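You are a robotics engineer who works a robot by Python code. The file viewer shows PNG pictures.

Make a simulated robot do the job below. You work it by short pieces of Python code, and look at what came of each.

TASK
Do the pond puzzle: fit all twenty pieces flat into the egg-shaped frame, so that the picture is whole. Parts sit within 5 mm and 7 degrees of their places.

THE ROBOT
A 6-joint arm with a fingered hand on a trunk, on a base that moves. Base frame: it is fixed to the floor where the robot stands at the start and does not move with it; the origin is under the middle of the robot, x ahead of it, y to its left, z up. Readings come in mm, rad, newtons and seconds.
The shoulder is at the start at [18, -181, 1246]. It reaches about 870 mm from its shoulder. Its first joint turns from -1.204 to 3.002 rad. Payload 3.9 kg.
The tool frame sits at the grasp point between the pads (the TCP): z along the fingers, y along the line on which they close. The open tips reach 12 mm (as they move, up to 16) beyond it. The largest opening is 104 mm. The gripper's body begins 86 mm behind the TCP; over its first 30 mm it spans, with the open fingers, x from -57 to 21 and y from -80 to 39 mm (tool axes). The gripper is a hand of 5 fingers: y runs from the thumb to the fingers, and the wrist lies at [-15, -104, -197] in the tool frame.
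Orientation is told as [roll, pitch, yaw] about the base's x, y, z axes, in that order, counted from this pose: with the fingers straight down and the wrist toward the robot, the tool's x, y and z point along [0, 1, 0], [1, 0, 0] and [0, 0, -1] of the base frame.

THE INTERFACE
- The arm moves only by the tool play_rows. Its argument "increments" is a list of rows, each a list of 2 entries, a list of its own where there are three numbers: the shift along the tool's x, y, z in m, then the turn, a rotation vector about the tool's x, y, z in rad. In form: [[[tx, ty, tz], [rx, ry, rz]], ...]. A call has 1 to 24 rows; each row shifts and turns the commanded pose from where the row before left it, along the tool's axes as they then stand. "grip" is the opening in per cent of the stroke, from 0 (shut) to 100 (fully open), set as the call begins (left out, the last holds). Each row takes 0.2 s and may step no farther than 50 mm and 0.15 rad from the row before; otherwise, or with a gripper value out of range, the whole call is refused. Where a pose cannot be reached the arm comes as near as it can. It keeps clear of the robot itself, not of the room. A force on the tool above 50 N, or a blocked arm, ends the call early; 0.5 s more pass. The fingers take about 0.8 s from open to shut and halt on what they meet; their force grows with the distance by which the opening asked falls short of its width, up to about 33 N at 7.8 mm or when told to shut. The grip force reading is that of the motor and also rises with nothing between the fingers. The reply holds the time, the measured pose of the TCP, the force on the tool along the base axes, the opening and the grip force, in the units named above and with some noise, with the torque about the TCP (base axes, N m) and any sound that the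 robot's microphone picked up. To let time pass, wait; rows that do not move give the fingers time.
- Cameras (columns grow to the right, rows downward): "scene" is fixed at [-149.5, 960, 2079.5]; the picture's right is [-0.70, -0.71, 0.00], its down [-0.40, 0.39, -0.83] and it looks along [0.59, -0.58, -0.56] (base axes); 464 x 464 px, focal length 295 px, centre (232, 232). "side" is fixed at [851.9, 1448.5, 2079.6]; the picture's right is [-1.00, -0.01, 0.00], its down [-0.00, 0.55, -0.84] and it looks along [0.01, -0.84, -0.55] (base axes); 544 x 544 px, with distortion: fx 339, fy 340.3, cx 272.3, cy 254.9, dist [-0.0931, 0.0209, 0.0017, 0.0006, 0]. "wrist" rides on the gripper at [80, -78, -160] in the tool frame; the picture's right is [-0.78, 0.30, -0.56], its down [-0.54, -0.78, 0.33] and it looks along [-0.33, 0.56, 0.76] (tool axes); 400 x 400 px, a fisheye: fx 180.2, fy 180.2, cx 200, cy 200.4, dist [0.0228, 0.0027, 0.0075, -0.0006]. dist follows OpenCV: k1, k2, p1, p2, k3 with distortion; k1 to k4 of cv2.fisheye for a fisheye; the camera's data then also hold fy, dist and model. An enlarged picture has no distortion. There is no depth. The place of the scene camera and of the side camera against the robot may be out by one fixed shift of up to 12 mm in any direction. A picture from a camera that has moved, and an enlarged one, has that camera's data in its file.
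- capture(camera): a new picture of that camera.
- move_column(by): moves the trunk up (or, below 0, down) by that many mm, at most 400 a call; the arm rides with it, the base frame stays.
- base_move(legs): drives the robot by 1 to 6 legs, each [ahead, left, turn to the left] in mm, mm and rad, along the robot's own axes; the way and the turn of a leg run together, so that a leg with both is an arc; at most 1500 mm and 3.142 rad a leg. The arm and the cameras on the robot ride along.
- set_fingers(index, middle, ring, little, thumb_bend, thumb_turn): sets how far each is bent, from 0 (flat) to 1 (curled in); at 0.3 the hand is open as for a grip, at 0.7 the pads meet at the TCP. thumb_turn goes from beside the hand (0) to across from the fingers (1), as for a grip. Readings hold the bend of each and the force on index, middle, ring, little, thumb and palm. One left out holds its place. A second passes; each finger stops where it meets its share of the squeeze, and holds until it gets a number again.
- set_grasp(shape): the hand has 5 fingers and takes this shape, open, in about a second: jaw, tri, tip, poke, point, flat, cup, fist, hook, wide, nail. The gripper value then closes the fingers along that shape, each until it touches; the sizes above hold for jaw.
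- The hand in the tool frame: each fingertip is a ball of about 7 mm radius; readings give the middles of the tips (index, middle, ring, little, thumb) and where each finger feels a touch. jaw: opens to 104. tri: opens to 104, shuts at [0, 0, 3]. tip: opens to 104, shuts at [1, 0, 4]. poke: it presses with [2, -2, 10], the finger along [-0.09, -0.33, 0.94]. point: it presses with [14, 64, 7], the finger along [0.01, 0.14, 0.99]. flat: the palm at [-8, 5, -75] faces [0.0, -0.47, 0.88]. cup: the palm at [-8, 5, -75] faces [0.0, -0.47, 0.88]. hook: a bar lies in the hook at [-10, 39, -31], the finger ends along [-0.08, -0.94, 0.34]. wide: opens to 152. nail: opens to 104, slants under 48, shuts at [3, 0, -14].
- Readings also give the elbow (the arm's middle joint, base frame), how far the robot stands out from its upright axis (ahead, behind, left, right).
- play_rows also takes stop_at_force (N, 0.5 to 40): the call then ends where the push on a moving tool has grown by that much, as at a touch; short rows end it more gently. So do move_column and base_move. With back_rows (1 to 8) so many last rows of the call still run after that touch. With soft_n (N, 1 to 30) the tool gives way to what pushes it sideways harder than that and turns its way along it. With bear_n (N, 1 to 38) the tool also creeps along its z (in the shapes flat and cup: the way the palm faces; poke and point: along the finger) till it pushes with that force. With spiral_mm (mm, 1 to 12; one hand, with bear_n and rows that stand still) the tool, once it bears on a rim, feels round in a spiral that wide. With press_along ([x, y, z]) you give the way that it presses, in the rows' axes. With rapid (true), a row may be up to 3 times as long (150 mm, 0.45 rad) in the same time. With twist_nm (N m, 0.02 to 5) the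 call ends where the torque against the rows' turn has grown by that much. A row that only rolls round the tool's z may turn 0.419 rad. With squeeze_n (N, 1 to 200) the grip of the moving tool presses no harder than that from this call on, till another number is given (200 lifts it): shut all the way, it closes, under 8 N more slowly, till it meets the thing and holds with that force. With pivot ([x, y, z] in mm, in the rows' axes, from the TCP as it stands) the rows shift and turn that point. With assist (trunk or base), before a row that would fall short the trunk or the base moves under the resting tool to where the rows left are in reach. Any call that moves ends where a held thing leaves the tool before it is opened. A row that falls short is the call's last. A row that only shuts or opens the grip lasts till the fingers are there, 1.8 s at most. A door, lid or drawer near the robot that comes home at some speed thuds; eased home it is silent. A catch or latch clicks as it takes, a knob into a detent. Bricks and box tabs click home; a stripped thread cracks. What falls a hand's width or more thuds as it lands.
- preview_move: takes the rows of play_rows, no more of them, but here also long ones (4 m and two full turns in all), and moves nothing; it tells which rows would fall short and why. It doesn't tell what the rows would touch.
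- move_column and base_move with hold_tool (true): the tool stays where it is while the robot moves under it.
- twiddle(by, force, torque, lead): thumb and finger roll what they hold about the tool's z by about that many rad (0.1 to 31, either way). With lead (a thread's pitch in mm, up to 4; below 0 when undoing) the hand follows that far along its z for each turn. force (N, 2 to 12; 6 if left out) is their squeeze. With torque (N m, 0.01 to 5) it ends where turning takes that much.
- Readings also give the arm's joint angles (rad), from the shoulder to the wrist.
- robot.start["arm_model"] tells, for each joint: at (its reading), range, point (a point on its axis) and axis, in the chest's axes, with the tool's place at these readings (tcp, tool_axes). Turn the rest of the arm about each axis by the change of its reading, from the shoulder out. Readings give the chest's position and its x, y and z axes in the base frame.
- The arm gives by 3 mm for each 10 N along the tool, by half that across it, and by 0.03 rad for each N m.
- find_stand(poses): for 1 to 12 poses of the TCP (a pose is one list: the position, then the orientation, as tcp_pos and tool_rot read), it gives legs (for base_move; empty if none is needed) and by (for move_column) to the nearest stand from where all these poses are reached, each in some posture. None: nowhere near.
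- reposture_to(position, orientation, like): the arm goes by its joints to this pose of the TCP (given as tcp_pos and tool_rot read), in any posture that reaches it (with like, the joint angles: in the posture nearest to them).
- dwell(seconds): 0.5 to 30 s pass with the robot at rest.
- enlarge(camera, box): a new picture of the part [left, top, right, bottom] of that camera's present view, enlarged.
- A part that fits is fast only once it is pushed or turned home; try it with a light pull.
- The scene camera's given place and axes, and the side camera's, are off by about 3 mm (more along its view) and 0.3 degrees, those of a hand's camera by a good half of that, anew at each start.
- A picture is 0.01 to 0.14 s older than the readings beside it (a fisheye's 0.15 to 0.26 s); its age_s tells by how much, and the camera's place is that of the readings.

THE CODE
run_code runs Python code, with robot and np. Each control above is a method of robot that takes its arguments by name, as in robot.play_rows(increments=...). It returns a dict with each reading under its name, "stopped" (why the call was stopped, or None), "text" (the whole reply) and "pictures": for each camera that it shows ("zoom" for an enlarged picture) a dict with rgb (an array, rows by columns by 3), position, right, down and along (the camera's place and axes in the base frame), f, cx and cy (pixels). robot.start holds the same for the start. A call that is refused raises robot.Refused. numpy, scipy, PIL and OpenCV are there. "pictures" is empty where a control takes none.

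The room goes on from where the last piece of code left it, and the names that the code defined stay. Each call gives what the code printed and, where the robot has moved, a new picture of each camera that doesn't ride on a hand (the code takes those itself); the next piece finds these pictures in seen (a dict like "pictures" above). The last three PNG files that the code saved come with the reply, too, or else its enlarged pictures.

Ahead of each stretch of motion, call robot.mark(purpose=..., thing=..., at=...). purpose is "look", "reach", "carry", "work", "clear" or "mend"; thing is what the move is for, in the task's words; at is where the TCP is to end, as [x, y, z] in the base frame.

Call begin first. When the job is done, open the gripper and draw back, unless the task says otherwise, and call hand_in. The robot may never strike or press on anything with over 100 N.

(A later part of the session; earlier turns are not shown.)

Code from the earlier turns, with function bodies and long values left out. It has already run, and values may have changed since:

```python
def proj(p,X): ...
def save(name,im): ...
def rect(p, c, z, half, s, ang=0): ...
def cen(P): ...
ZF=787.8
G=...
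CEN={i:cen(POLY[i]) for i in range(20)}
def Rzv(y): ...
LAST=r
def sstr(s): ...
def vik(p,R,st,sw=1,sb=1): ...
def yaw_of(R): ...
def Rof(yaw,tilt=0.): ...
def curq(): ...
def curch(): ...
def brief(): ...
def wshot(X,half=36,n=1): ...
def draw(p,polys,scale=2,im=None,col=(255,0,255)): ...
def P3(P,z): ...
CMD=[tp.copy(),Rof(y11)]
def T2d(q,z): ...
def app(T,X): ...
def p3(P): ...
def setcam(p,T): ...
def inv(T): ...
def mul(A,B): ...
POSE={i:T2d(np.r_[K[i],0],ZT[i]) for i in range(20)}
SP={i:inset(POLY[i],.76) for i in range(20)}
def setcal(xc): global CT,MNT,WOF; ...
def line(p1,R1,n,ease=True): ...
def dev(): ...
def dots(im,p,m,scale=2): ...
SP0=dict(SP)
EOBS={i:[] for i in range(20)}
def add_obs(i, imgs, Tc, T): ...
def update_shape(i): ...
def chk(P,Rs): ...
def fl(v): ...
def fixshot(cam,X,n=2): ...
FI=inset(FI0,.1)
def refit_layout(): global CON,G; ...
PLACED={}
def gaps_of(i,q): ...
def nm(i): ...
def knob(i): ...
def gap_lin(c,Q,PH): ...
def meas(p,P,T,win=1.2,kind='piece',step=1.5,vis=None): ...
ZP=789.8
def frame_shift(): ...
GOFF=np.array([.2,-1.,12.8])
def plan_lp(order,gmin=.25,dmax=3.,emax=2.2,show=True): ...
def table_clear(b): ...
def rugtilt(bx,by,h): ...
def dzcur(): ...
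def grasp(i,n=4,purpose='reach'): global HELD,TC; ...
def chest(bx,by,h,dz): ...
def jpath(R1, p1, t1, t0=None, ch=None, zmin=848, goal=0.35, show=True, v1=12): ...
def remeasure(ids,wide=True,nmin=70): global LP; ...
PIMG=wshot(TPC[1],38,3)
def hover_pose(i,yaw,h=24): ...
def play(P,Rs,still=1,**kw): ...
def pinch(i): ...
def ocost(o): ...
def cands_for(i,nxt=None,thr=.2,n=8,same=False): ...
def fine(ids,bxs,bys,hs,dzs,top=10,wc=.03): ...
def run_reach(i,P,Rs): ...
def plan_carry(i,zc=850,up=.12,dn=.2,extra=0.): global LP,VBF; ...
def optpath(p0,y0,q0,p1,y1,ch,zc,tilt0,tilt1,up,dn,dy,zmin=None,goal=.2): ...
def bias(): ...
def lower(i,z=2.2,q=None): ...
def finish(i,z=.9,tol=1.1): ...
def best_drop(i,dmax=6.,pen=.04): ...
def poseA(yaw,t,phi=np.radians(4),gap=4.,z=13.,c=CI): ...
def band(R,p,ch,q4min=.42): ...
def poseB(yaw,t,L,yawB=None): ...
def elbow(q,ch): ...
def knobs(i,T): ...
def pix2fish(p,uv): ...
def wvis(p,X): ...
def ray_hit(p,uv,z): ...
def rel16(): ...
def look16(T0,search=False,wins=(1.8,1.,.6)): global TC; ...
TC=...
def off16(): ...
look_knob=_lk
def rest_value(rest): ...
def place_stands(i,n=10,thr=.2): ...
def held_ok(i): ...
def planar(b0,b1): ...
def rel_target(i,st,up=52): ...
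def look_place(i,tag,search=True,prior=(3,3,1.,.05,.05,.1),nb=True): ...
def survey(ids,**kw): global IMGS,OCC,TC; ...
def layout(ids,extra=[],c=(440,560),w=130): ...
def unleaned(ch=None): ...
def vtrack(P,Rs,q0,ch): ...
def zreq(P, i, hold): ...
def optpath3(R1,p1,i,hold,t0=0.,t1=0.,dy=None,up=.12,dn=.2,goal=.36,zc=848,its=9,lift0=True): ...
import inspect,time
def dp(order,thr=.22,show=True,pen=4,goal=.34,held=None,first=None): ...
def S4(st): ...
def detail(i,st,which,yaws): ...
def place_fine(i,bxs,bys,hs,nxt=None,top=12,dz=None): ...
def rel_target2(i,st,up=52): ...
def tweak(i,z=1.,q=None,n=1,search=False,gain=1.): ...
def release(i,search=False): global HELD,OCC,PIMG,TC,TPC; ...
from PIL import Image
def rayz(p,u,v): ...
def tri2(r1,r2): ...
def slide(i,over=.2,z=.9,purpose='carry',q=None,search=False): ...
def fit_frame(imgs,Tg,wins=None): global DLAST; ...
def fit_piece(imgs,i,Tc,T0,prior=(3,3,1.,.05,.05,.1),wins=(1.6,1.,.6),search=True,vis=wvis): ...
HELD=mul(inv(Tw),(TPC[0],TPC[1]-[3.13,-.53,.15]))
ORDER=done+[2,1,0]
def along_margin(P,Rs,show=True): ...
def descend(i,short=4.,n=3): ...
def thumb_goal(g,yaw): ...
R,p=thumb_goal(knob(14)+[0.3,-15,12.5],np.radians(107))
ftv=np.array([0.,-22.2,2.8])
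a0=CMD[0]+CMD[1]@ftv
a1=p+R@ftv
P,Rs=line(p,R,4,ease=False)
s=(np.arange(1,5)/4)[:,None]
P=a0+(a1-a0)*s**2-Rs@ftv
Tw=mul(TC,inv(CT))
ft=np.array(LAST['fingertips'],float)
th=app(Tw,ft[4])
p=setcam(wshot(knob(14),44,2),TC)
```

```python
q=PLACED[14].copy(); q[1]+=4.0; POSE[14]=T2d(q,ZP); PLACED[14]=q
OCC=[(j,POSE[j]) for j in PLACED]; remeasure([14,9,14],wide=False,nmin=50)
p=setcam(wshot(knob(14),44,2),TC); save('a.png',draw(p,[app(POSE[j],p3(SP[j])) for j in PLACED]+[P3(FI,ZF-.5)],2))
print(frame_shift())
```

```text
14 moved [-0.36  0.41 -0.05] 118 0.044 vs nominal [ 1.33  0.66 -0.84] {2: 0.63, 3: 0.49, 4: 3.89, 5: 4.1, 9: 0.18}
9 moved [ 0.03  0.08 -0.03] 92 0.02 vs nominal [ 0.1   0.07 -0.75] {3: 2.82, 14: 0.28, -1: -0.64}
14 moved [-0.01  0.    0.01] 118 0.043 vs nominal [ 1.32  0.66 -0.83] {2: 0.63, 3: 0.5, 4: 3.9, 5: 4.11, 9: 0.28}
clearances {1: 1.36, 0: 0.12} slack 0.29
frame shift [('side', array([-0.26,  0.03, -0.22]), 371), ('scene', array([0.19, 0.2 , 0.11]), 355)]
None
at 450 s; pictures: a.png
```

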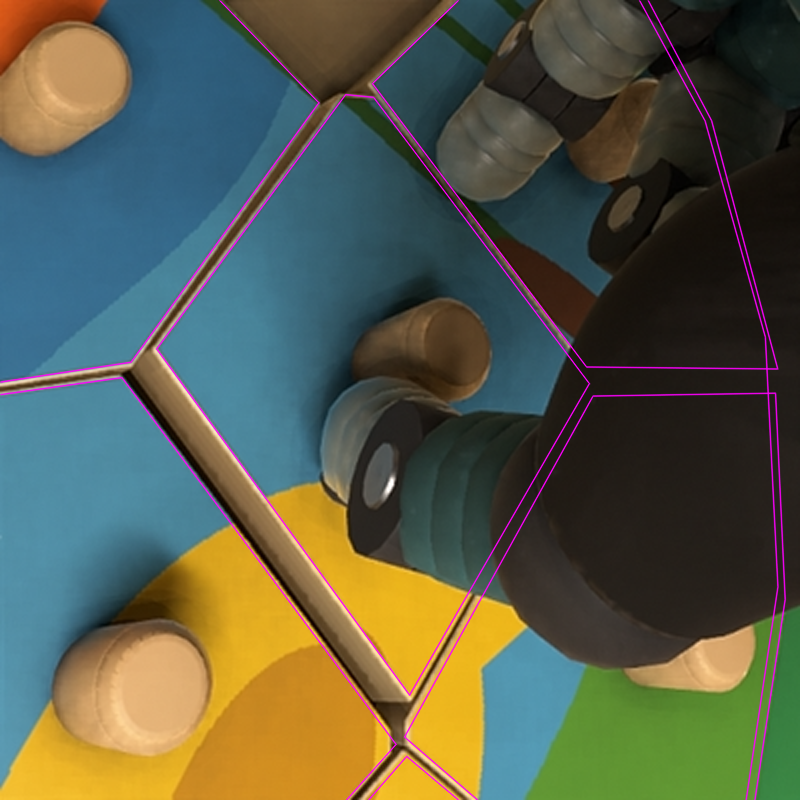

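```python
print(SP[0].round(1))
print(app(T2d(G[0],0),p3(SP[0]))[:,:2].round(1)); print(app(T2d(G[14],0),p3(SP[14]))[:,:2].round(1))
```

```text
[[-37.7  25.4]
 [-31.9   0.1]
 [-13.6 -31.2]
 [  1.9 -44.8]
 [ 34.   -9. ]
 [ 23.3  34.5]]
[[446.8 685.9]
 [420.8 685.5]
 [386.4 674.1]
 [369.9 661.9]
 [398.1 622.9]
 [443.  624.4]]
[[497.9 620.9]
 [445.4 626.5]
 [442.1 623.3]
 [446.7 577.8]
 [500.3 570.2]]
at 450 s; pictures: none, as the robot has not moved
```

```python
ims=[]
for i in (0,1):
    row=[]
    for cam in ('side','scene'):
        p=fixshot(cam,POSE[i][1],n=6); im=rect(p,POSE[i][1][:2],POSE[i][1][2],55,4); row.append(np.clip(im,0,255).astype(np.uint8))
    ims.append(np.hstack(row))
Image.fromarray(np.vstack(ims)).save('a.png')
print(app(POSE[0],p3(SP[0]))[:,:2]-POSE[0][1][:2])
```

```text
[[-37.72  25.37]
 [-31.89   0.1 ]
 [-13.58 -31.22]
 [  1.88 -44.76]
 [ 34.05  -9.05]
 [ 23.27  34.54]]
at 450 s; pictures: a.png
```

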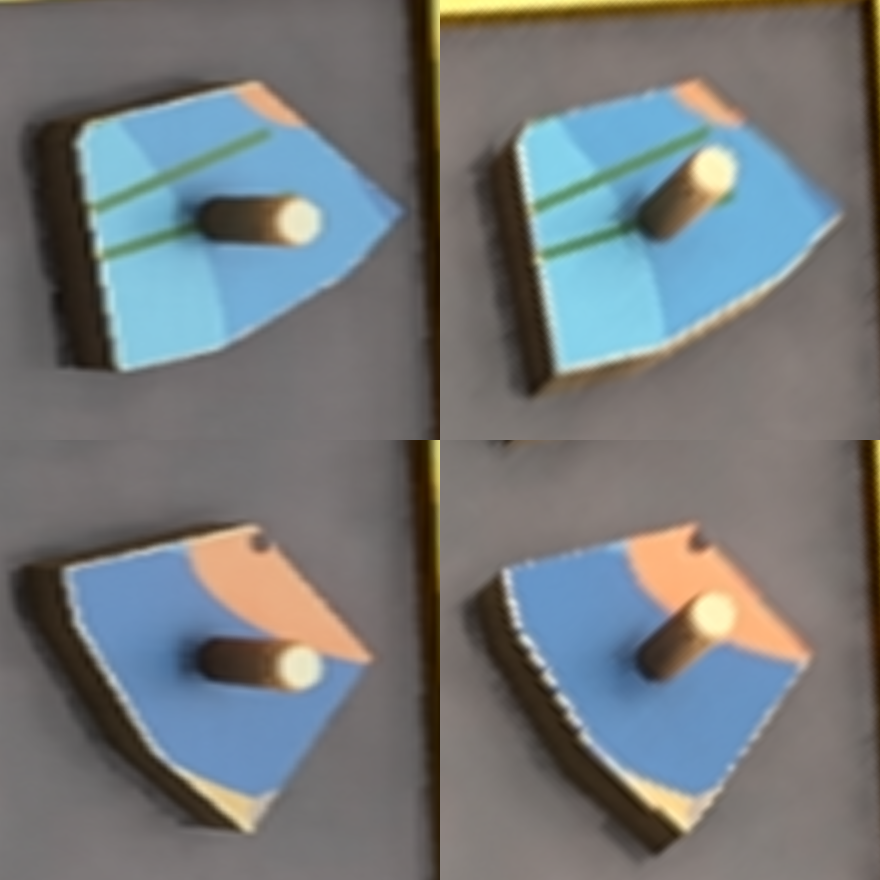

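```python
_gap_lin0=gap_lin; CUT={(14,0):1.97}
def gap_lin(c,Q,PH):
    g,ga,gb=_gap_lin0(c,Q,PH); return g+CUT.get((c[0],c[2]),0.),ga,gb
LP=plan_lp(ORDER); print({j:(((LP[j]['fin']-G[j])*[1,1,57.3]).round(2),((LP[j]['drop']-G[j])*[1,1,57.3]).round(2)) for j in LP})
sv=dict(PLACED); PLACED[1]=LP[1]['fin']; print(gaps_of(0,LP[0]['drop'])); PLACED.pop(1)
for dy in (-1,-2):
    PLACED[14]=sv[14]+[0,dy,0]; print(dy,end=' '); plan_lp(ORDER)
PLACED[14]=sv[14]
PLACED[9]=sv[9]+[.8,-1.3,0]; PLACED[14]=sv[14]+[0,-2,0]; plan_lp(ORDER); PLACED.update(sv)
layout([])
```

```text
clearances {1: 1.36, 0: 1.01} slack 0.0
{1: (array([-0.18, -0.8 , -0.05]), array([ 2.  , -0.29, -0.33])), 0: (array([-0.26, -0.79, -0.03]), array([-0.26, -0.79, -0.03]))}
{1: 1.01, 2: 1.89, 9: 1.46, 14: 1.01, -1: 1.01}
-1 clearances {1: 1.36, 0: 1.18} slack 0.0
-2 clearances {1: 1.36, 0: 1.18} slack 0.0
clearances {1: 1.36, 0: 1.49} slack 0.0
at 450 s; pictures: a.png
```

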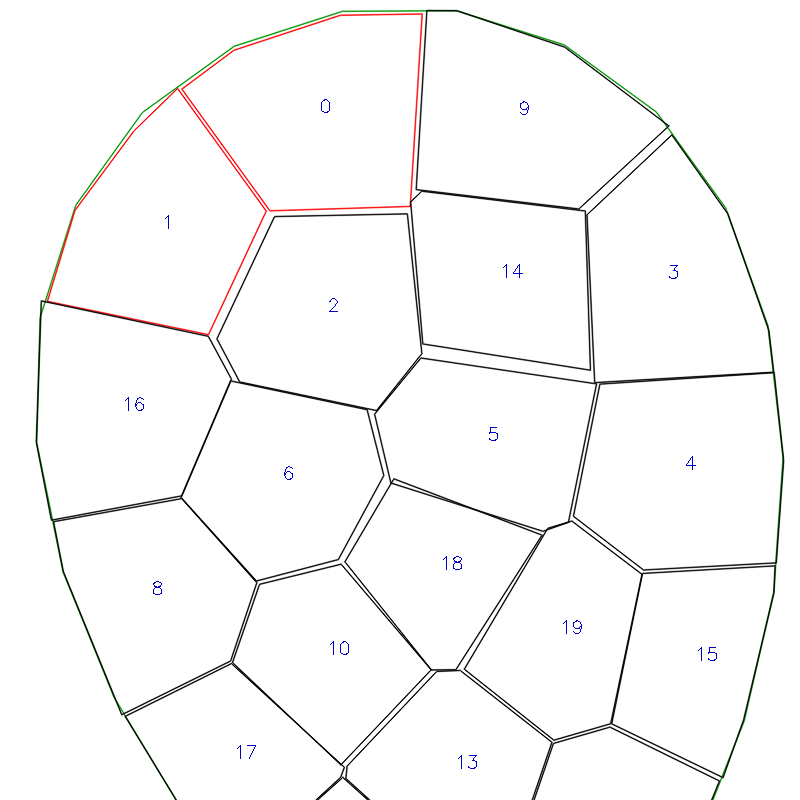

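```python
detail(1,curch(),'pick',[60,64,68,72])
for st in [(72,50,69,26),(72,50,72,26),(60,50,70,26),(45,50,68,26),(45,75,68,26)]:
    detail(1,st,'place',[64,68,72]); detail(0,st,'pick',[-80,-70,-60])
```

```text
1 pick here 60 m [0.02 0.22 2.03 3.14] q [-0.37  1.23  0.    0.84  2.33 -0.8  -1.36]
1 pick here 64 m [0.16 0.25 1.98 3.04] q [-0.27  1.2   0.    0.77  2.26 -0.9  -1.42]
1 pick here 68 m [0.29 0.28 1.93 2.95] q [-0.16  1.17  0.    0.69  2.17 -1.01 -1.5 ]
1 pick here 72 m [0.41 0.22 1.88 2.87] q [-0.02  1.13  0.    0.56  2.06 -1.12 -1.58]
1 place (72, 50, 69, 26) 64 m [0.2  0.96 0.1  1.88] q [ 0.72 -0.19  0.    0.81  0.03 -0.9  -0.25]
1 place (72, 50, 69, 26) 68 m [0.22 0.95 0.14 1.9 ] q [ 0.73 -0.17  0.    0.8   0.1  -0.91 -0.34]
1 place (72, 50, 69, 26) 72 m [0.23 0.93 0.18 1.93] q [ 0.75 -0.16  0.    0.78  0.16 -0.93 -0.44]
0 pick (72, 50, 69, 26) -80 m [0.45 0.3  1.48 2.32] q [ 0.29  0.88  0.    0.52  0.31 -1.38  1.96]
0 pick (72, 50, 69, 26) -70 m [0.55 0.44 1.53 2.31] q [ 0.03  0.94  0.    0.8   0.44 -1.37  1.96]
0 pick (72, 50, 69, 26) -60 m [0.7  0.34 1.62 2.42] q [-0.15  0.99  0.    0.97  0.51 -1.29  1.93]
1 place (72, 50, 72, 26) 64 m [0.25 1.05 0.05 1.79] q [ 0.68 -0.14  0.    0.88  0.05 -0.93 -0.22]
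1 place (72, 50, 72, 26) 68 m [0.27 1.05 0.09 1.81] q [ 0.69 -0.13  0.    0.87  0.11 -0.94 -0.32]
1 place (72, 50, 72, 26) 72 m [0.28 1.03 0.14 1.84] q [ 0.71 -0.11  0.    0.86  0.18 -0.96 -0.41]
0 pick (72, 50, 72, 26) -80 m [0.49 0.35 1.55 2.36] q [ 0.11  0.94  0.    0.63  0.47 -1.4   2.03]
0 pick (72, 50, 72, 26) -70 m [0.64 0.33 1.64 2.45] q [-0.13  1.    0.    0.87  0.58 -1.35  2.03]
0 pick (72, 50, 72, 26) -60 m [0.37 0.12 1.75 2.63] q [-0.32  1.06  0.    1.02  0.65 -1.24  2.02]
1 place (60, 50, 70, 26) 64 m [0.24 0.96 0.14 1.88] q [ 0.72 -0.15  0.    0.81  0.06 -0.9  -0.26]
1 place (60, 50, 70, 26) 68 m [0.26 0.94 0.18 1.9 ] q [ 0.74 -0.14  0.    0.79  0.13 -0.91 -0.35]
1 place (60, 50, 70, 26) 72 m [0.27 0.92 0.23 1.93] q [ 0.75 -0.12  0.    0.77  0.2  -0.93 -0.45]
0 pick (60, 50, 70, 26) -80 m [0.31 0.11 1.5  2.41] q [ 0.4   0.87  0.    0.35  0.25 -1.31  1.89]
0 pick (60, 50, 70, 26) -70 m [0.57 0.4  1.52 2.32] q [ 0.13  0.93  0.    0.65  0.4  -1.32  1.89]
0 pick (60, 50, 70, 26) -60 m [0.71 0.36 1.6  2.39] q [-0.09  0.98  0.    0.86  0.5  -1.26  1.88]
1 place (45, 50, 68, 26) 64 m [0.24 0.81 0.24 1.98] q [ 0.78 -0.15  0.    0.71  0.09 -0.86 -0.29]
1 place (45, 50, 68, 26) 68 m [0.25 0.79 0.29 2.01] q [ 0.8  -0.14  0.    0.69  0.16 -0.87 -0.39]
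1 place (45, 50, 68, 26) 72 m [0.27 0.74 0.34 2.05] q [ 0.82 -0.13  0.    0.66  0.23 -0.89 -0.49]
0 pick (45, 50, 68, 26) -80 m [ 0.09 -0.14  1.53  2.59] q [ 0.62  0.82  0.    0.12  0.08 -1.22  1.8 ]
0 pick (45, 50, 68, 26) -70 m [ 0.16 -0.05  1.52  2.49] q [ 0.55  0.85  0.    0.2   0.11 -1.13  1.72]
0 pick (45, 50, 68, 26) -60 m [0.57 0.37 1.49 2.29] q [ 0.2   0.9   0.    0.6   0.31 -1.19  1.72]
1 place (45, 75, 68, 26) 64 m [0.24 1.11 0.   1.75] q [ 0.66 -0.15  0.    0.93  0.09 -0.96 -0.3 ]
1 place (45, 75, 68, 26) 68 m [0.26 1.11 0.05 1.78] q [ 0.67 -0.13  0.    0.92  0.15 -0.98 -0.39]
1 place (45, 75, 68, 26) 72 m [0.27 1.1  0.1  1.8 ] q [ 0.69 -0.12  0.    0.9   0.21 -1.   -0.48]
0 pick (45, 75, 68, 26) -80 m [ 0.09 -0.15  1.55  2.58] q [ 0.58  0.85  0.    0.12  0.13 -1.2   1.78]
0 pick (45, 75, 68, 26) -70 m [ 0.03 -0.2   1.58  2.55] q [ 0.6   0.86  0.    0.07  0.1  -1.04  1.68]
0 pick (45, 75, 68, 26) -60 m [0.59 0.36 1.54 2.33] q [ 0.12  0.93  0.    0.62  0.38 -1.17  1.72]
at 450 s; pictures: none, as the robot has not moved
```

```python
def jpath_from(pre,R1,p1,**kw):
    sv=[CMD[0].copy(),CMD[1].copy()]; global chk
    _chk=chk
    try:
        CMD[0]=sv[0]+pre[-1]; chk=lambda P,Rs:'every'
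        P,Rs,ok=jpath(R1,p1,0,0,**kw)
    finally:
        CMD[0],CMD[1]=sv; chk=_chk
    P=np.r_[sv[0]+np.array(pre,float),P]; Rs=np.r_[[sv[1]]*len(pre),Rs]; txt=chk(P,Rs).split('\n')[0]; print(txt)
    return P,Rs,ok and txt.startswith('every')
R,p=hover_pose(1,np.radians(68))
P,Rs,ok=jpath_from([[0,-4,8],[1,-9,22],[4,-19,31]],R,p,zmin=836,v1=7); print(ok); along_margin(P,Rs);
```

```text
path margin [0.32 0.32 0.25 1.82 9.  ] bend [[22.5, 28.3, -44.9, 0.3], [25.3, 9.4, -4.5, 0.4]] rows 21 turn -39 q [-0.34  1.27  0.    0.8   2.35 -0.95 -1.48] every
would fall short: row 23 (row 23: joint 4 at its end (1 is at the shoulder); short by 9.0 mm and 0.052 rad; another posture of the arm reaches the last pose; with assist the robot looks for a place from which the rows are in reach)
False
[467. 599. 812.] 107 [0.3  1.02 0.39] [0.25 1.27] [ 0.79 -0.1   0.    0.8   0.47 -1.18 -0.97]
[468. 594. 826.] 107 [0.31 1.17 0.32] [0.25 1.35] [ 0.76 -0.1   0.    0.9   0.46 -1.24 -0.94]
[471. 584. 835.] 107 [0.32 1.28 0.25] [0.26 1.41] [ 0.72 -0.08  0.    0.99  0.47 -1.3  -0.92]
[481. 571. 835.] 109 [0.35 1.29 0.28] [0.3  1.41] [ 0.72 -0.05  0.    1.    0.51 -1.33 -0.96]
[497. 551. 834.] 111 [0.4  1.29 0.33] [0.35 1.42] [ 0.71  0.    0.    1.02  0.57 -1.37 -1.02]
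[517. 522. 834.] 115 [0.47 1.29 0.41] [0.43 1.4 ] [ 0.69  0.07  0.    1.04  0.65 -1.43 -1.09]
[539. 486. 833.] 118 [0.52 1.27 0.51] [0.47 1.37] [ 0.67  0.16  0.    1.06  0.75 -1.48 -1.17]
[561. 448. 832.] 120 [0.48 1.24 0.59] [0.43 1.33] [ 0.64  0.25  0.    1.09  0.84 -1.53 -1.23]
[581. 409. 832.] 122 [0.44 1.2  0.68] [0.4  1.27] [ 0.61  0.33  0.    1.11  0.93 -1.56 -1.28]
[599. 369. 831.] 122 [0.43 1.15 0.79] [0.4 1.2] [ 0.57  0.42  0.    1.13  1.02 -1.58 -1.32]
[616. 329. 831.] 122 [0.43 1.1  0.91] [0.42 1.13] [ 0.52  0.52  0.    1.14  1.11 -1.58 -1.36]
[632. 288. 830.] 121 [0.44 1.03 1.04] [0.46 1.05] [ 0.47  0.61  0.    1.15  1.2  -1.57 -1.38]
[647. 247. 829.] 119 [0.47 0.96 1.18] [0.52 0.96] [ 0.41  0.7   0.    1.15  1.3  -1.54 -1.4 ]
[660. 205. 829.] 116 [0.52 0.88 1.33] [0.6  0.85] [ 0.34  0.79  0.    1.14  1.4  -1.49 -1.42]
[672. 163. 828.] 113 [0.58 0.79 1.48] [0.71 0.72] [ 0.26  0.89  0.    1.12  1.51 -1.43 -1.44]
[683. 120. 828.] 108 [0.65 0.7  1.62] [0.83 0.59] [ 0.18  0.97  0.    1.08  1.63 -1.36 -1.46]
[692.  77. 827.] 102 [0.73 0.6  1.75] [0.88 0.45] [ 0.08  1.06  0.    1.04  1.76 -1.28 -1.47]
[701.  35. 827.] 95 [0.82 0.51 1.87] [0.63 0.34] [-0.02  1.13  0.    0.99  1.9  -1.19 -1.48]
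[707.  -2. 826.] 88 [0.84 0.44 1.95] [0.37 0.28] [-0.11  1.18  0.    0.93  2.03 -1.12 -1.49]
[712. -32. 826.] 82 [0.73 0.39 2.01] [0.15 0.24] [-0.19  1.22  0.    0.89  2.14 -1.06 -1.49]
[715. -55. 825.] 76 [0.64 0.36 2.05] [-0.02  0.21] [-0.25  1.24  0.    0.85  2.22 -1.01 -1.49]
[717. -72. 825.] 72 [0.58 0.34 2.07] [-0.14  0.2 ] [-0.29  1.25  0.    0.82  2.28 -0.98 -1.49]
[718. -81. 825.] 70 [0.54 0.33 2.08] [-0.21  0.19] [-0.32  1.26  0.    0.81  2.32 -0.96 -1.48]
[719. -88. 825.] 68 [0.52 0.32 2.09] [-0.25  0.18] [-0.34  1.27  0.    0.8   2.35 -0.95 -1.48]
at 450 s; pictures: scene, side
```

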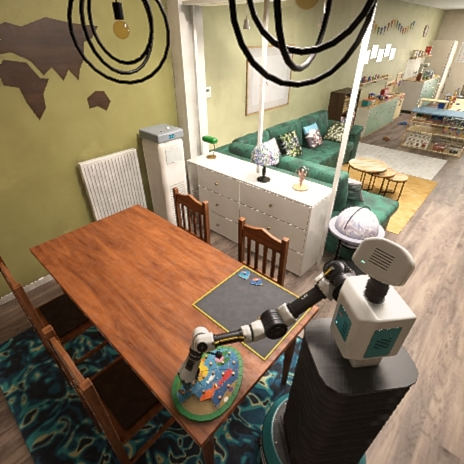

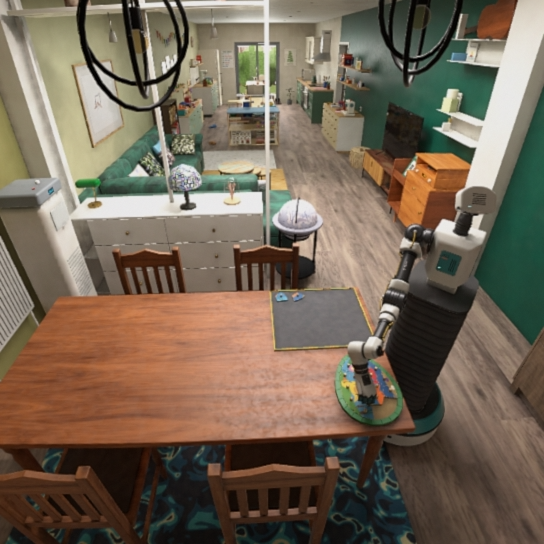

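```python
cu=unleaned()[0]
for y in (68,70,72,74,76):
    for z in (825,818,808,799):
        R,p=hover_pose(1,np.radians(y)); p[2]=z; q,m=vik(p,R,curch()); q2,m2=vik(p,R,cu); print(y,z,'true',m[[0,1,4]].round(2),q[[1,3,4]].round(2),'unleaned',m2[[0,1,4]].round(2),q2[[1,3,4]].round(2))
```

```text
68 825 true [0.52 0.32 9.  ] [1.27 0.8  2.35] unleaned [-0.25  0.18  9.  ] [1.54 0.94 3.12]
68 818 true [0.57 0.32 9.  ] [1.24 0.77 2.29] unleaned [-0.11  0.22  9.  ] [1.48 0.95 2.97]
68 808 true [0.64 0.31 9.  ] [1.2  0.72 2.22] unleaned [0.05 0.27 9.  ] [1.42 0.95 2.82]
68 799 true [0.62 0.28 9.  ] [1.16 0.66 2.15] unleaned [0.16 0.3  9.  ] [1.37 0.94 2.7 ]
70 825 true [0.56 0.32 9.  ] [1.25 0.76 2.3 ] unleaned [-0.16  0.21  9.  ] [1.51 0.94 3.02]
70 818 true [0.62 0.31 9.  ] [1.22 0.73 2.24] unleaned [-0.03  0.24  9.  ] [1.46 0.94 2.9 ]
70 808 true [0.64 0.29 9.  ] [1.18 0.67 2.17] unleaned [0.11 0.28 9.  ] [1.4  0.94 2.75]
70 799 true [0.56 0.25 9.  ] [1.14 0.6  2.1 ] unleaned [0.22 0.31 9.  ] [1.35 0.93 2.65]
72 825 true [0.62 0.31 9.  ] [1.23 0.72 2.25] unleaned [-0.07  0.23  9.  ] [1.49 0.93 2.93]
72 818 true [0.65 0.3  9.  ] [1.2  0.68 2.19] unleaned [0.04 0.26 9.  ] [1.44 0.93 2.82]
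72 808 true [0.58 0.26 9.  ] [1.16 0.61 2.11] unleaned [0.17 0.3  9.  ] [1.38 0.92 2.69]
72 799 true [0.48 0.18 9.  ] [1.12 0.52 2.03] unleaned [0.27 0.32 9.  ] [1.34 0.91 2.59]
74 825 true [0.64 0.29 9.  ] [1.21 0.68 2.19] unleaned [0.01 0.25 9.  ] [1.46 0.92 2.85]
74 818 true [0.6  0.27 9.  ] [1.18 0.63 2.13] unleaned [0.11 0.28 9.  ] [1.42 0.92 2.76]
74 808 true [0.51 0.2  9.  ] [1.14 0.54 2.04] unleaned [0.23 0.31 9.  ] [1.37 0.91 2.64]
74 799 true [ 0.29 -0.03 -1.  ] [1.09 0.33 1.87] unleaned [0.32 0.33 9.  ] [1.32 0.89 2.54]
76 825 true [0.59 0.26 9.  ] [1.19 0.63 2.13] unleaned [0.08 0.27 9.  ] [1.44 0.91 2.78]
76 818 true [0.54 0.22 9.  ] [1.16 0.57 2.07] unleaned [0.17 0.29 9.  ] [1.4  0.9  2.69]
76 808 true [0.37 0.05 9.  ] [1.11 0.4  1.92] unleaned [0.28 0.32 9.  ] [1.35 0.89 2.58]
76 799 true [ 0.38  0.07 -1.04] [1.09 0.42 1.92] unleaned [0.37 0.34 9.  ] [1.3  0.86 2.49]
at 450 s; pictures: none, as the robot has not moved
```

```python
R,p=hover_pose(1,np.radians(75.5),h=23)
P,Rs,ok=jpath_from([[0,-4,8],[1,-9,22],[4,-19,31]],R,p,zmin=836,v1=7); print(ok); m,m2=along_margin(P,Rs,show=False); print(m.min(0),m2.min(0)); print(P.round(0)[[3,5,8,12,-4,-3,-2,-1]])
```

```text
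path margin [0.32 0.27 0.25 1.76 9.  ] bend [[36.1, 18.8, -11.7, 0.2], [29.3, -24.2, -7.3, 0.2]] rows 21 turn -31 q [-0.1   1.19  0.    0.64  2.14 -1.15 -1.59] every
every row is in reach
True
[0.3  0.27 0.25 1.76 9.  ] [0.08 0.27 0.04 1.48 9.  ]
[[482. 571. 835.]
 [518. 524. 834.]
 [584. 411. 832.]
 [649. 248. 829.]
 [715. -55. 825.]
 [717. -72. 824.]
 [718. -81. 824.]
 [719. -88. 824.]]
at 450 s; pictures: scene, side
```

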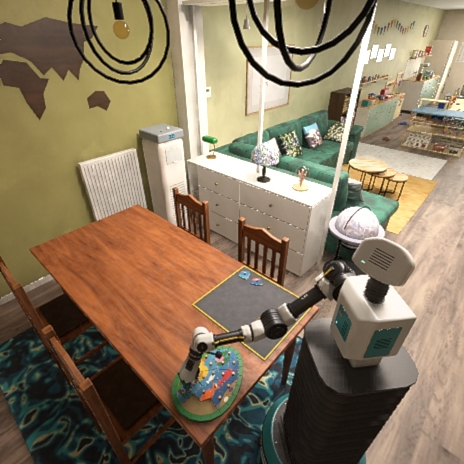

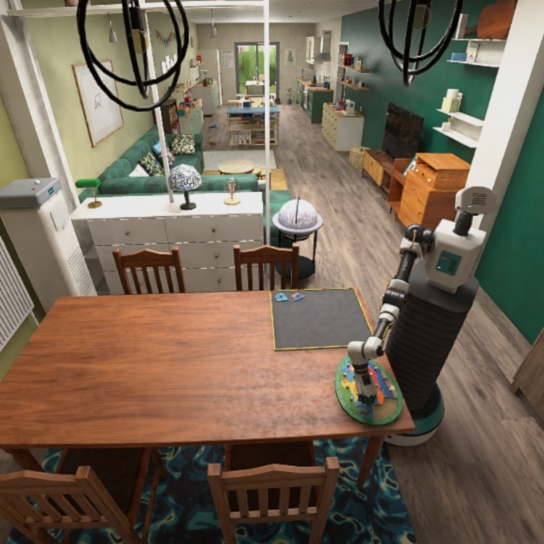

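```python
ok=run_reach(1,P,Rs); print(ok)
```

```text
t 456.3 tcp [721.0, -86.2, 826.7] rot [-0.031, -0.007, 1.308] F [-0.7, 0.1, -0.4] open 25.9 gf 0.1 ff [0.1, 0.0, 0.0, 0.1, 0.0, 0.0] base [53.9, 146.1, 0.935] q [-0.335, 1.283, 0.0, 0.81, 2.354, -0.988, -1.578]
dev [  2.38   1.96   2.66  -1.14 -31.76  -9.83]
[hover 1] ids [1] cam fit [ 0.38  1.   -0.04] bias [0.02] vis-cmd [2.47 4.31 2.96] knob in tool [ 3.41 -4.08 39.86] shape change 0.67 scale 1.0018
True
at 456 s; pictures: scene, side, c.png
```

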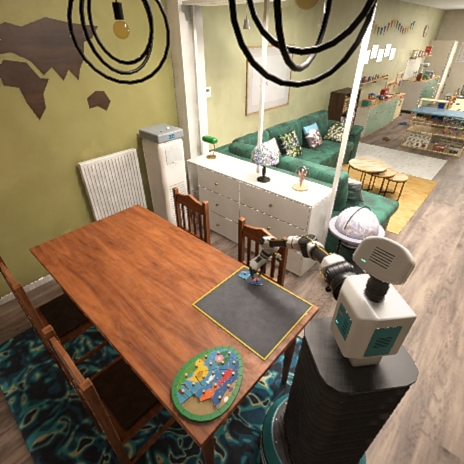

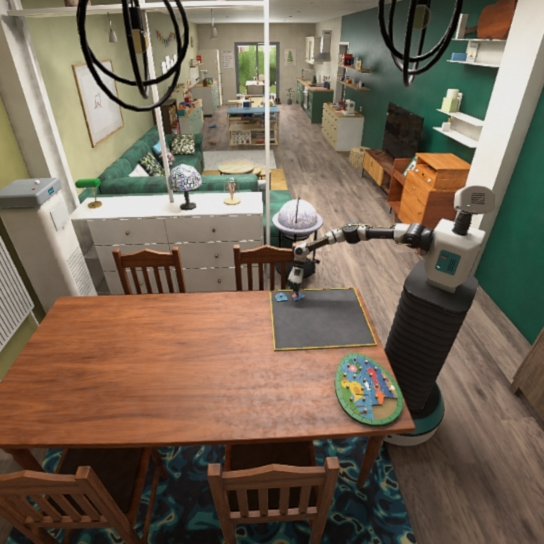

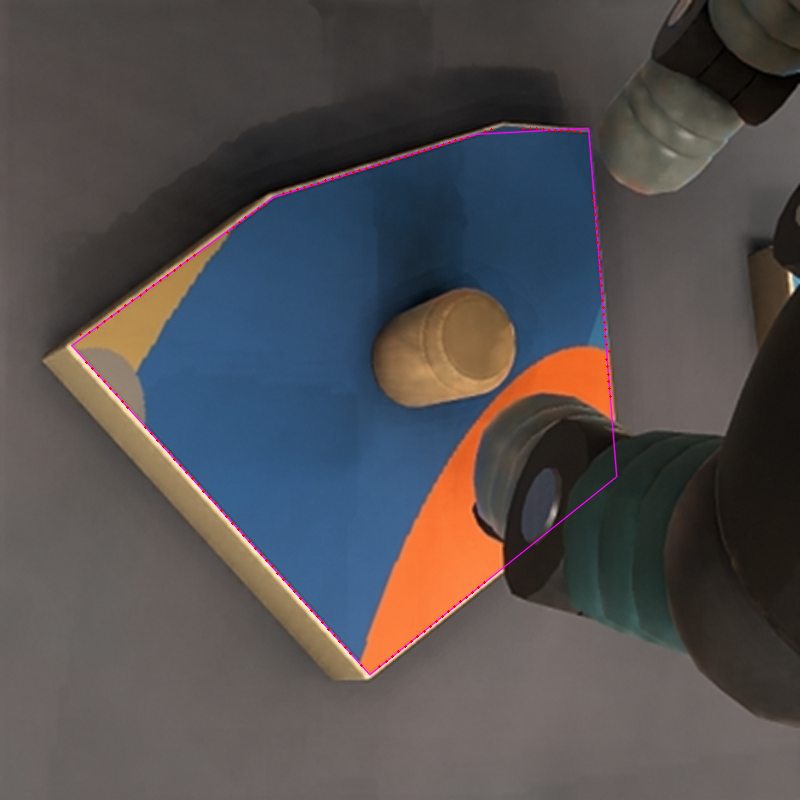

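```python
def backproj(p,u,v,z):
    d=np.array(p['along'])+np.array(p['right'])*(u-p['cx'])/p['f']+np.array(p['down'])*(v-p['cy'])/p['f']; o=np.array(p['position'],float); return o+d*(z-o[2])/d[2]
p=setcam(PIMG,TC); uv=proj(p,app(POSE[1],p3(SP[1]))); print(uv*2,p['rgb'].shape)
k=np.argmin(np.linalg.norm(uv*2-[478,134],axis=1)); X=app(inv(POSE[1]),backproj(p,503/2,126.5/2,POSE[1][1][2])); print(k,SP[1][k],X)
SP0[1]=SP0[1].copy(); SP0[1][k]=X[:2]; SP[1][k]=X[:2]
for _ in range(2): EOBS[1]=[]; POSE[1]=add_obs(1,[PIMG],TC,POSE[1]); update_shape(1)
print(CEN[1],cen(SP[1])); CEN[1]=cen(SP[1])
m=meas(setcam(PIMG,TC),SP[1],POSE[1],.6,step=1.,vis=wvis); p=setcam(PIMG,TC); save('a.png',dots(draw(p,[app(POSE[1],p3(SP[1]))],2),p,m))
LP=plan_lp(ORDER); print(gaps_of(1,G[1]),[c for c in CON if 1 in (c[0],c[2])]); print(app(T2d(G[1],0),p3(SP[1]))[:,:2].round(1)); print(FI.round(1)[3:11])
```

```text
[[475.61 133.28]
 [272.28 196.49]
 [ 70.87 344.7 ]
 [368.88 673.71]
 [615.74 475.69]
 [587.58 127.32]] (400, 400, 3)
0 [ 4.72 32.87] [ 8.83 35.08  0.  ]
[0.01 0.44] [0.03 0.45]
clearances {1: 1.61, 0: 1.01} slack 0.0
{2: 3.01, 16: 1.06, -1: 0.36} [(0, np.int64(3), 1, np.int64(4)), (0, np.int64(3), 1, np.int64(5)), (2, np.int64(0), 1, np.int64(3)), (2, np.int64(0), 1, np.int64(4)), (16, np.int64(5), 1, np.int64(2)), (16, np.int64(5), 1, np.int64(3)), (-1, np.int64(6), 1, np.int64(0)), (-1, np.int64(7), 1, np.int64(0)), (-1, np.int64(7), 1, np.int64(1)), (-1, np.int64(8), 1, np.int64(1)), (-1, np.int64(8), 1, np.int64(2)), (-1, np.int64(9), 1, np.int64(2)), (-1, np.int64(6), 1, np.int64(5))]
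[[356.7 652.4]
 [335.4 622.8]
 [325.8 593.4]
 [377.6 582.7]
 [396.1 621.8]
 [368.3 660.8]]
[[493.3 675.6]
 [458.2 686.7]
 [421.2 686.5]
 [386.  675.1]
 [356.1 653.6]
 [334.5 623.5]
 [322.9 586.9]
 [321.8 546.3]]
at 456 s; pictures: a.png
```

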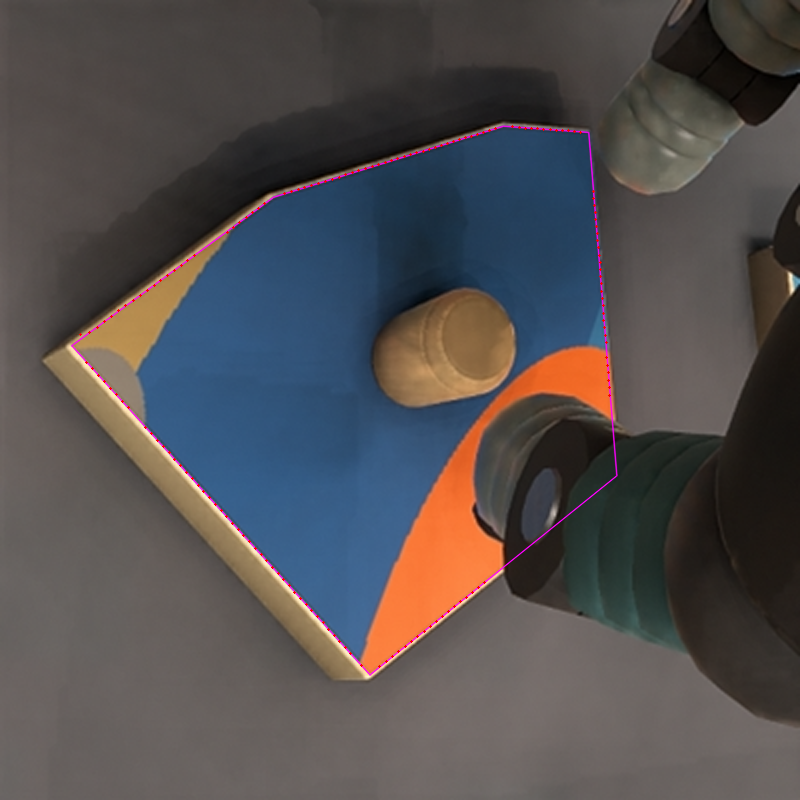

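```python
def descend(i,short=4.,n=3,yaw=None):
    Tw=mul(TC,inv(CT)); Rg=CMD[1] if yaw is None else Rof(yaw,0); Rw=Tw[0]@CMD[1].T@Rg
    want=knob(i)+[0,0,GOFF[2]-3.5+short]-Rw@np.r_[GOFF[:2],3.5]
    P,Rs=line(CMD[0]+want-Tw[1],Rg,n); txt=chk(P,Rs).split('\n')[0]; print(txt)
    if not txt.startswith('every'): return None
    robot.mark(purpose='reach',thing=nm(i),at=fl(CMD[0]+want-Tw[1]-[0,0,short]))
    r=play(P,Rs,still=1,stop_at_force=4); k,p,ob=look_knob(i); print('knob',k,'dev',dev(),curq()); return r
r=descend(1,short=3.,n=4,yaw=np.radians(71))
```

```text
every row is in reach
knob [-1.54 -0.21 15.32] dev [  1.46   1.31   3.12  -1.57 -22.75  -7.25] [-0.31  1.23  0.    0.8   2.31 -0.93 -1.53]
at 458 s; pictures: scene, side, 2866_zoom.png, 2867_zoom.png
```

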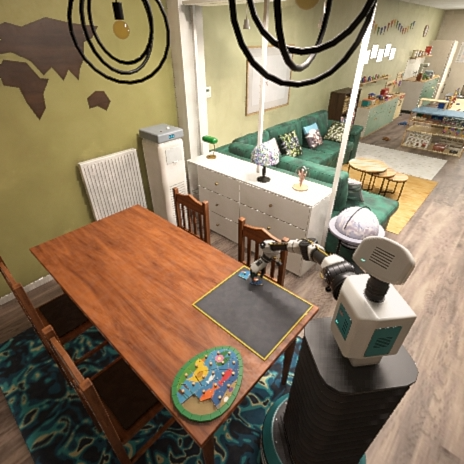

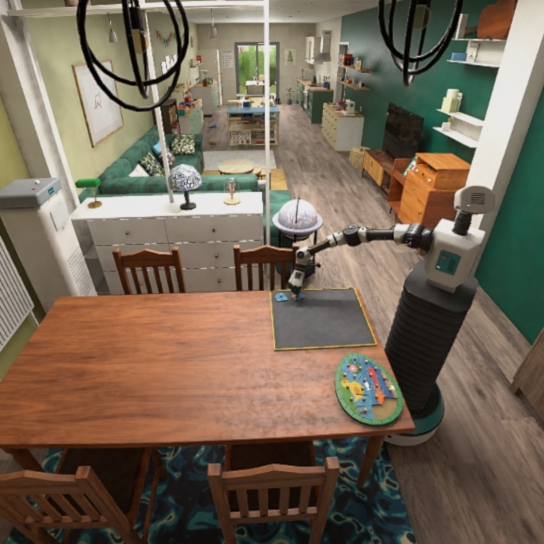

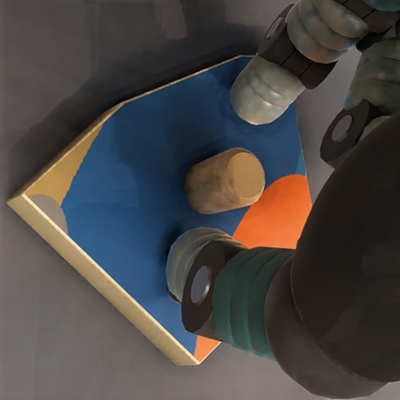

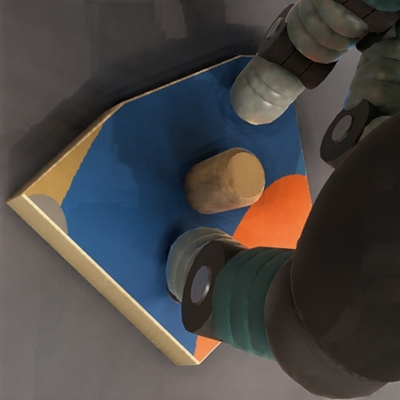

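```python
GOFF[2]=13.5
ok=grasp(1,n=1); print(ok); GOFF[2]=12.8; pinch(1); print(LAST['finger forces'])
```

```text
before closing: knob off the pinch (across, along, down) [ 0.09  0.64 -0.26] tips [ 0.1 21.1  4.1] [ -0.3 -21.8   2.7]
t 461.1 tcp [718.9, -90.5, 800.3] rot [-0.024, -0.007, 1.232] F [0.3, 0.8, 1.3] open 5.5 gf 5.8 ff [7.7, 0.1, 0.1, 0.0, 6.9, 0.1] base [53.9, 146.1, 0.935] q [-0.248, 1.201, 0.0, 0.752, 2.248, -0.969, -1.536]
tips [1.4, 9.8, 4.4] [-0.1, -12.5, 2.6] touch [[1.6, 5.9, 3.5], None, None, None, [-0.5, -6.6, 2.9]]
   in hand: moved [-0.18 -0.01  0.6 ] [0.05 0.19 3.53] 139 0.007 knob at pinch height [ 0.41 -0.43  2.64]
True
   knob in pinch [ 0.43 -0.43  3.34] tips mid [ 0.65 -1.35  3.5 ] open 5.5 dev [ 0.79 -0.33  2.2 ]
[7.7, 0.1, 0.1, 0.0, 6.9, 0.1]
at 461 s; pictures: scene, side, b.png
```

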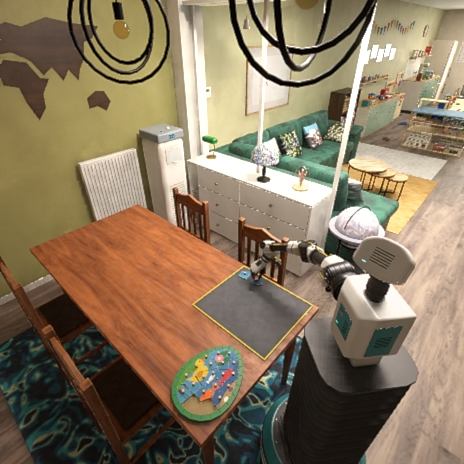

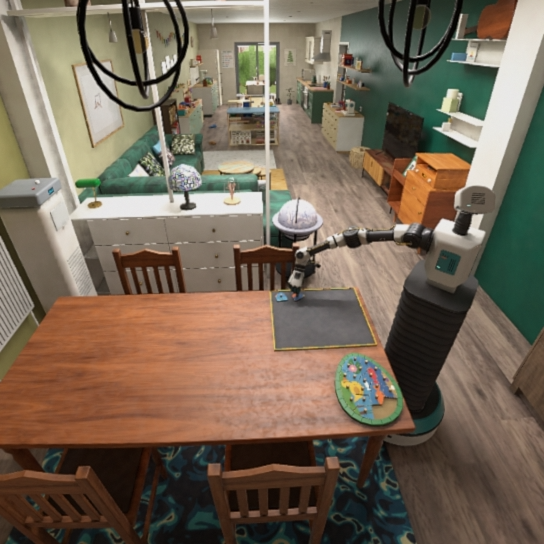

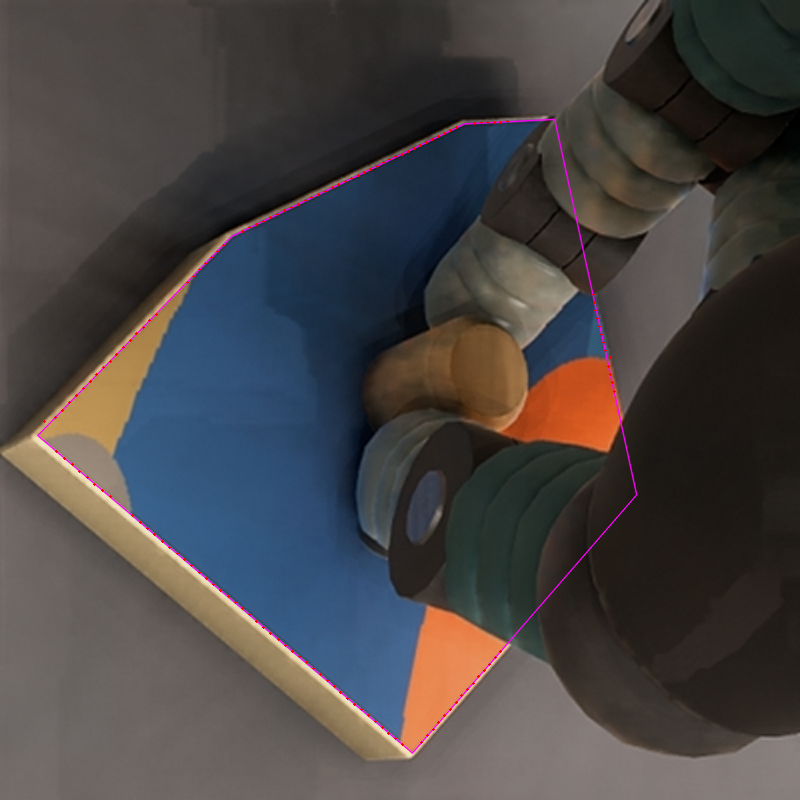

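```python
def chest_un(st):
    ch=chest(*st); T,on=rugtilt(*st[:3]); o=np.r_[st[:2],0]
    return (T.T@(ch[0]-o-[0,0,2.5*(on>0)])+o,T.T@ch[1])
def rob(R,p,st,hs=(0,25),e=8):
    ds=np.array([[dx,dy,h] for dx,dy in ((0,0),(e,0),(-e,0),(0,e),(0,-e)) for h in hs]); Rr=np.array([R]*len(ds))
    m=vik(p+ds,Rr,chest(*st))[1]; m[:,1]-=.1; M=m.min()
    if rugtilt(*st[:3])[1]>0:
        m2=vik(p+ds,Rr,chest_un(st))[1]; m2[:,[0,2]]+=.12; m2[:,1]+=.05; M=min(M,m2.min())
    return M
LP=plan_lp(ORDER); QD=best_drop(1,dmax=5); LP[1]['drop']=QD
R1,p1=mul(T2d(QD,ZP),inv(HELD)); p1=p1-bias(); print(np.degrees(yaw_of(R1)))
t0=time.time(); res=[]
for bx in np.arange(-10,101,15):
    for by in np.arange(0,101,20):
        for h in (62,65,68,71,74,77):
            st=(bx,by,np.radians(h),dzcur()); tc=table_clear(st[:3])
            if tc[0]<32 or tc[1]<50 or abs(rugtilt(*st[:3])[1])<22: continue
            M=rob(R1,p1,st,hs=(0,50))
            if M<.12: continue
            m0=[rob(Rof(np.radians(y),0),np.r_[knob(0)[:2],799]-[0,2,0],st) for y in (-85,-80,-75,-70,-65,-60)]
            res.append((min(M,max(m0)),M,st,m0))
print(time.time()-t0)
for a,M,st,m0 in sorted(res,key=lambda x:-x[0])[:14]: print(sstr(st),round(M,2),np.round(m0,2),np.round(table_clear(st[:3])))
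```

```text
clearances {1: 1.61, 0: 1.01} slack 0.0
drop [ 1.87  0.91 -0.21] {2: 1.63, 16: 1.65, -1: 1.62}
89.53484429582785
4.895119905471802
(  50   40  68   27) 0.16 [-1.16 -1.14 -1.12 -1.06 -1.    0.19] [82. 85.]
(  65   40  65   27) 0.14 [-1.13 -1.1  -1.08 -0.07  0.29  0.4 ] [65. 71.]
(  50   20  74   27) 0.24 [-1.15 -1.13 -1.1  -1.03  0.13 -1.05] [88. 78.]
(  65   20  71   27) 0.13 [-1.11 -1.06 -1.01  0.23  0.26 -1.  ] [70. 64.]
(  65   20  74   27) 0.18 [-1.11 -1.08  0.09 -1.01 -1.06 -1.08] [73. 64.]
(  50   20  77   27) 0.21 [-1.14 -1.12 -1.07 -1.02 -1.09 -1.12] [91. 78.]
(  35   40  74   27) 0.14 [-1.19 -1.17 -1.14 -1.12 -1.1  -1.02] [102.  99.]
(  65   20  77   27) 0.14 [-1.08 -1.03 -1.05 -1.11 -1.13 -1.16] [76. 64.]
(  35   20  77   27) 0.28 [-1.19 -1.16 -1.14 -1.11 -1.03 -1.05] [106.  93.]
(  35   40  71   27) 0.17 [-2.1  -1.17 -1.15 -1.13 -1.1  -1.07] [99. 99.]
(  35   40  77   27) 0.13 [-1.19 -1.16 -1.14 -1.11 -1.08 -1.09] [105.  99.]
(  35   40  68   27) 0.22 [-2.1  -1.18 -1.16 -1.14 -1.11 -1.09] [97. 99.]
(  35   60  62   27) 0.15 [-2.1  -2.1  -1.17 -1.15 -1.13 -1.11] [ 92. 106.]
(  20   40  77   27) 0.21 [-2.1  -2.1  -1.19 -1.16 -1.14 -1.11] [120. 113.]
at 461 s; pictures: none, as the robot has not moved
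```

```python
t0=time.time(); res=[]
for bx in list(np.arange(-190,-60,20))+list(np.arange(-10,101,15)):
    for by in np.arange(0,301,25):
        for h in (46,50,54,58,62,66,70,74,78):
            st=(bx,by,np.radians(h),dzcur()); tc=table_clear(st[:3])
            if tc[0]<32 or tc[1]<50 or abs(rugtilt(*st[:3])[1])<22: continue
            if vik(p1,R1,chest(*st))[1].min()<.2: continue
            res.append((rob(R1,p1,st,hs=(0,50)),st))
for M,st in sorted(res,key=lambda x:-x[0])[:10]: print('place1',sstr(st),round(M,2),'rug',round(rugtilt(*st[:3])[1]))
for M,st in sorted([r for r in res if r[1][0]>-20],key=lambda x:-x[0])[:6]: print('place1',sstr(st),round(M,2),'rug',round(rugtilt(*st[:3])[1]))
print(time.time()-t0)
YS=np.arange(-90,71,10)
for st in [(90,50,58,27),(90,75,58,27),(85,50,50,27),(70,25,58,27),(70,25,50,27),(90,75,66,27),(80,40,66,27),(60,25,62,27),(45,20,62,27)]:
    s=S4(st); print(st,np.round(table_clear(s[:3])),[(int(y),round(float(m),2)) for y in YS for m in [rob(Rof(np.radians(y),0),np.r_[knob(0)[:2],799]-[0,2,0],s)] if m>.1])
```

```text
place1 (-190  175  78   27) 0.84 rug -151
place1 (-190  200  78   27) 0.82 rug -150
place1 (-170  200  78   27) 0.82 rug -130
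place1 (-190  150  78   27) 0.82 rug -153
place1 (-190  225  74   27) 0.8 rug -144
place1 (-190  275  70   27) 0.78 rug -137
place1 (-190  250  74   27) 0.77 rug -142
place1 (-190  150  74   27) 0.77 rug -148
place1 (-170  175  78   27) 0.77 rug -131
place1 (-170  125  78   27) 0.77 rug -134
place1 ( -10  275  78   27) 0.43 rug 35
place1 ( -10  300  78   27) 0.43 rug 36
place1 (   5  300  78   27) 0.41 rug 51
place1 (   5   25  78   27) 0.34 rug 35
place1 ( -10  250  78   27) 0.34 rug 33
place1 ( -10  300  74   27) 0.33 rug 41
8.156287431716919
(90, 50, 58, 27) [35. 51.] [(-70, 0.47), (-60, 0.54), (-50, 0.62), (-40, 0.49), (-30, 0.33)]
(90, 75, 58, 27) [34. 62.] [(-70, 0.48), (-60, 0.58), (-50, 0.49), (-40, 0.33)]
(85, 50, 50, 27) [38. 56.] [(-60, 0.46), (-50, 0.65), (-40, 0.72), (-30, 0.7), (-20, 0.65), (-10, 0.56), (0, 0.48), (10, 0.41), (20, 0.35), (30, 0.31), (40, 0.3)]
(70, 25, 58, 27) [57. 61.] [(-60, 0.35), (-50, 0.56), (-40, 0.61), (-30, 0.57), (-20, 0.45), (-10, 0.32), (0, 0.2), (10, 0.12)]
(70, 25, 50, 27) [55. 61.] [(-50, 0.36), (-40, 0.58), (-30, 0.64), (-20, 0.63), (-10, 0.58), (0, 0.53), (10, 0.47), (20, 0.41), (30, 0.35), (40, 0.21)]
(90, 75, 66, 27) [38. 62.] [(-80, 0.33), (-70, 0.12)]
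(80, 40, 66, 27) [50. 56.] [(-70, 0.42), (-60, 0.32)]
(60, 25, 62, 27) [69. 70.] [(-60, 0.23), (-50, 0.47), (-40, 0.52), (-30, 0.37), (-20, 0.2)]
(45, 20, 62, 27) [84. 83.] [(-50, 0.19), (-40, 0.39), (-30, 0.43), (-20, 0.35), (-10, 0.22), (0, 0.11)]
at 461 s; pictures: none, as the robot has not moved
```

```python
t0=time.time(); res0=[]
YP=np.array([-70,-60,-50,-40,-30,-20,-10,0,10,20,30]); RP=Rzv(np.radians(YP)+G[0][2]); p0=np.r_[G[0][:2],802]-bias()
for bx in list(np.arange(-250,-60,30))+list(np.arange(-10,101,25)):
    for by in np.arange(200,651,50):
        for h in (34,42,50,58,66,74,82,90):
            st=(bx,by,np.radians(h),dzcur()); tc=table_clear(st[:3])
            if tc[0]<32 or tc[1]<50 or abs(rugtilt(*st[:3])[1])<25: continue
            m=vik(np.broadcast_to(p0,(len(YP),3)),RP,chest(*st))[1].min(1)
            for k in np.where(m>.35)[0]: res0.append((rob(RP[k],p0,st,hs=(0,50)),st,YP[k]))
print(time.time()-t0,len(res0))
for y in YP:
    for on in (0,1):
        c=sorted([r for r in res0 if r[2]==y and (rugtilt(*r[1][:3])[1]>0)==on],key=lambda x:-(min(x[0],.55)-np.hypot(x[1][0]-70,x[1][1]-40)/2500))[:2]
        print(y,'rug' if on else 'level',[(sstr(st),round(float(M),2)) for M,st,_ in c])
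```

```text
6.235508918762207 103
-70 level [('(-100  400  90   27)', 0.26), ('(-100  550  74   27)', 0.2)]
-70 rug [('(  65  350  90   27)', 0.33), ('(  90  350  90   27)', 0.33)]
-60 level [('( -70  400  90   27)', 0.28), ('(-100  500  82   27)', 0.08)]
-60 rug [('(  65  400  90   27)', 0.33), ('(  90  400  90   27)', 0.33)]
-50 level [('(-100  450  90   27)', -1.01), ('( -70  450  90   27)', -1.04)]
-50 rug [('(  40  450  90   27)', -1.05), ('(  15  450  90   27)', -1.06)]
-40 level [('(-160  500  90   27)', -1.06), ('(-130  500  90   27)', -1.1)]
-40 rug [('(  15  550  82   27)', -1.06), ('( -10  550  82   27)', -1.07)]
-30 level [('(-130  500  90   27)', -1.09), ('(-130  650  74   27)', -1.09)]
-30 rug [('(  15  500  90   27)', -1.07), ('( -10  500  90   27)', -1.09)]
-20 level [('(-100  500  90   27)', -1.09)]
-20 rug []
-10 level []
-10 rug []
0 level []
0 rug []
10 level []
10 rug []
20 level []
20 rug []
30 level [('(-250  650  34   27)', 0.3), ('(-220  600  34   27)', 0.25)]
30 rug []
at 461 s; pictures: none, as the robot has not moved
```

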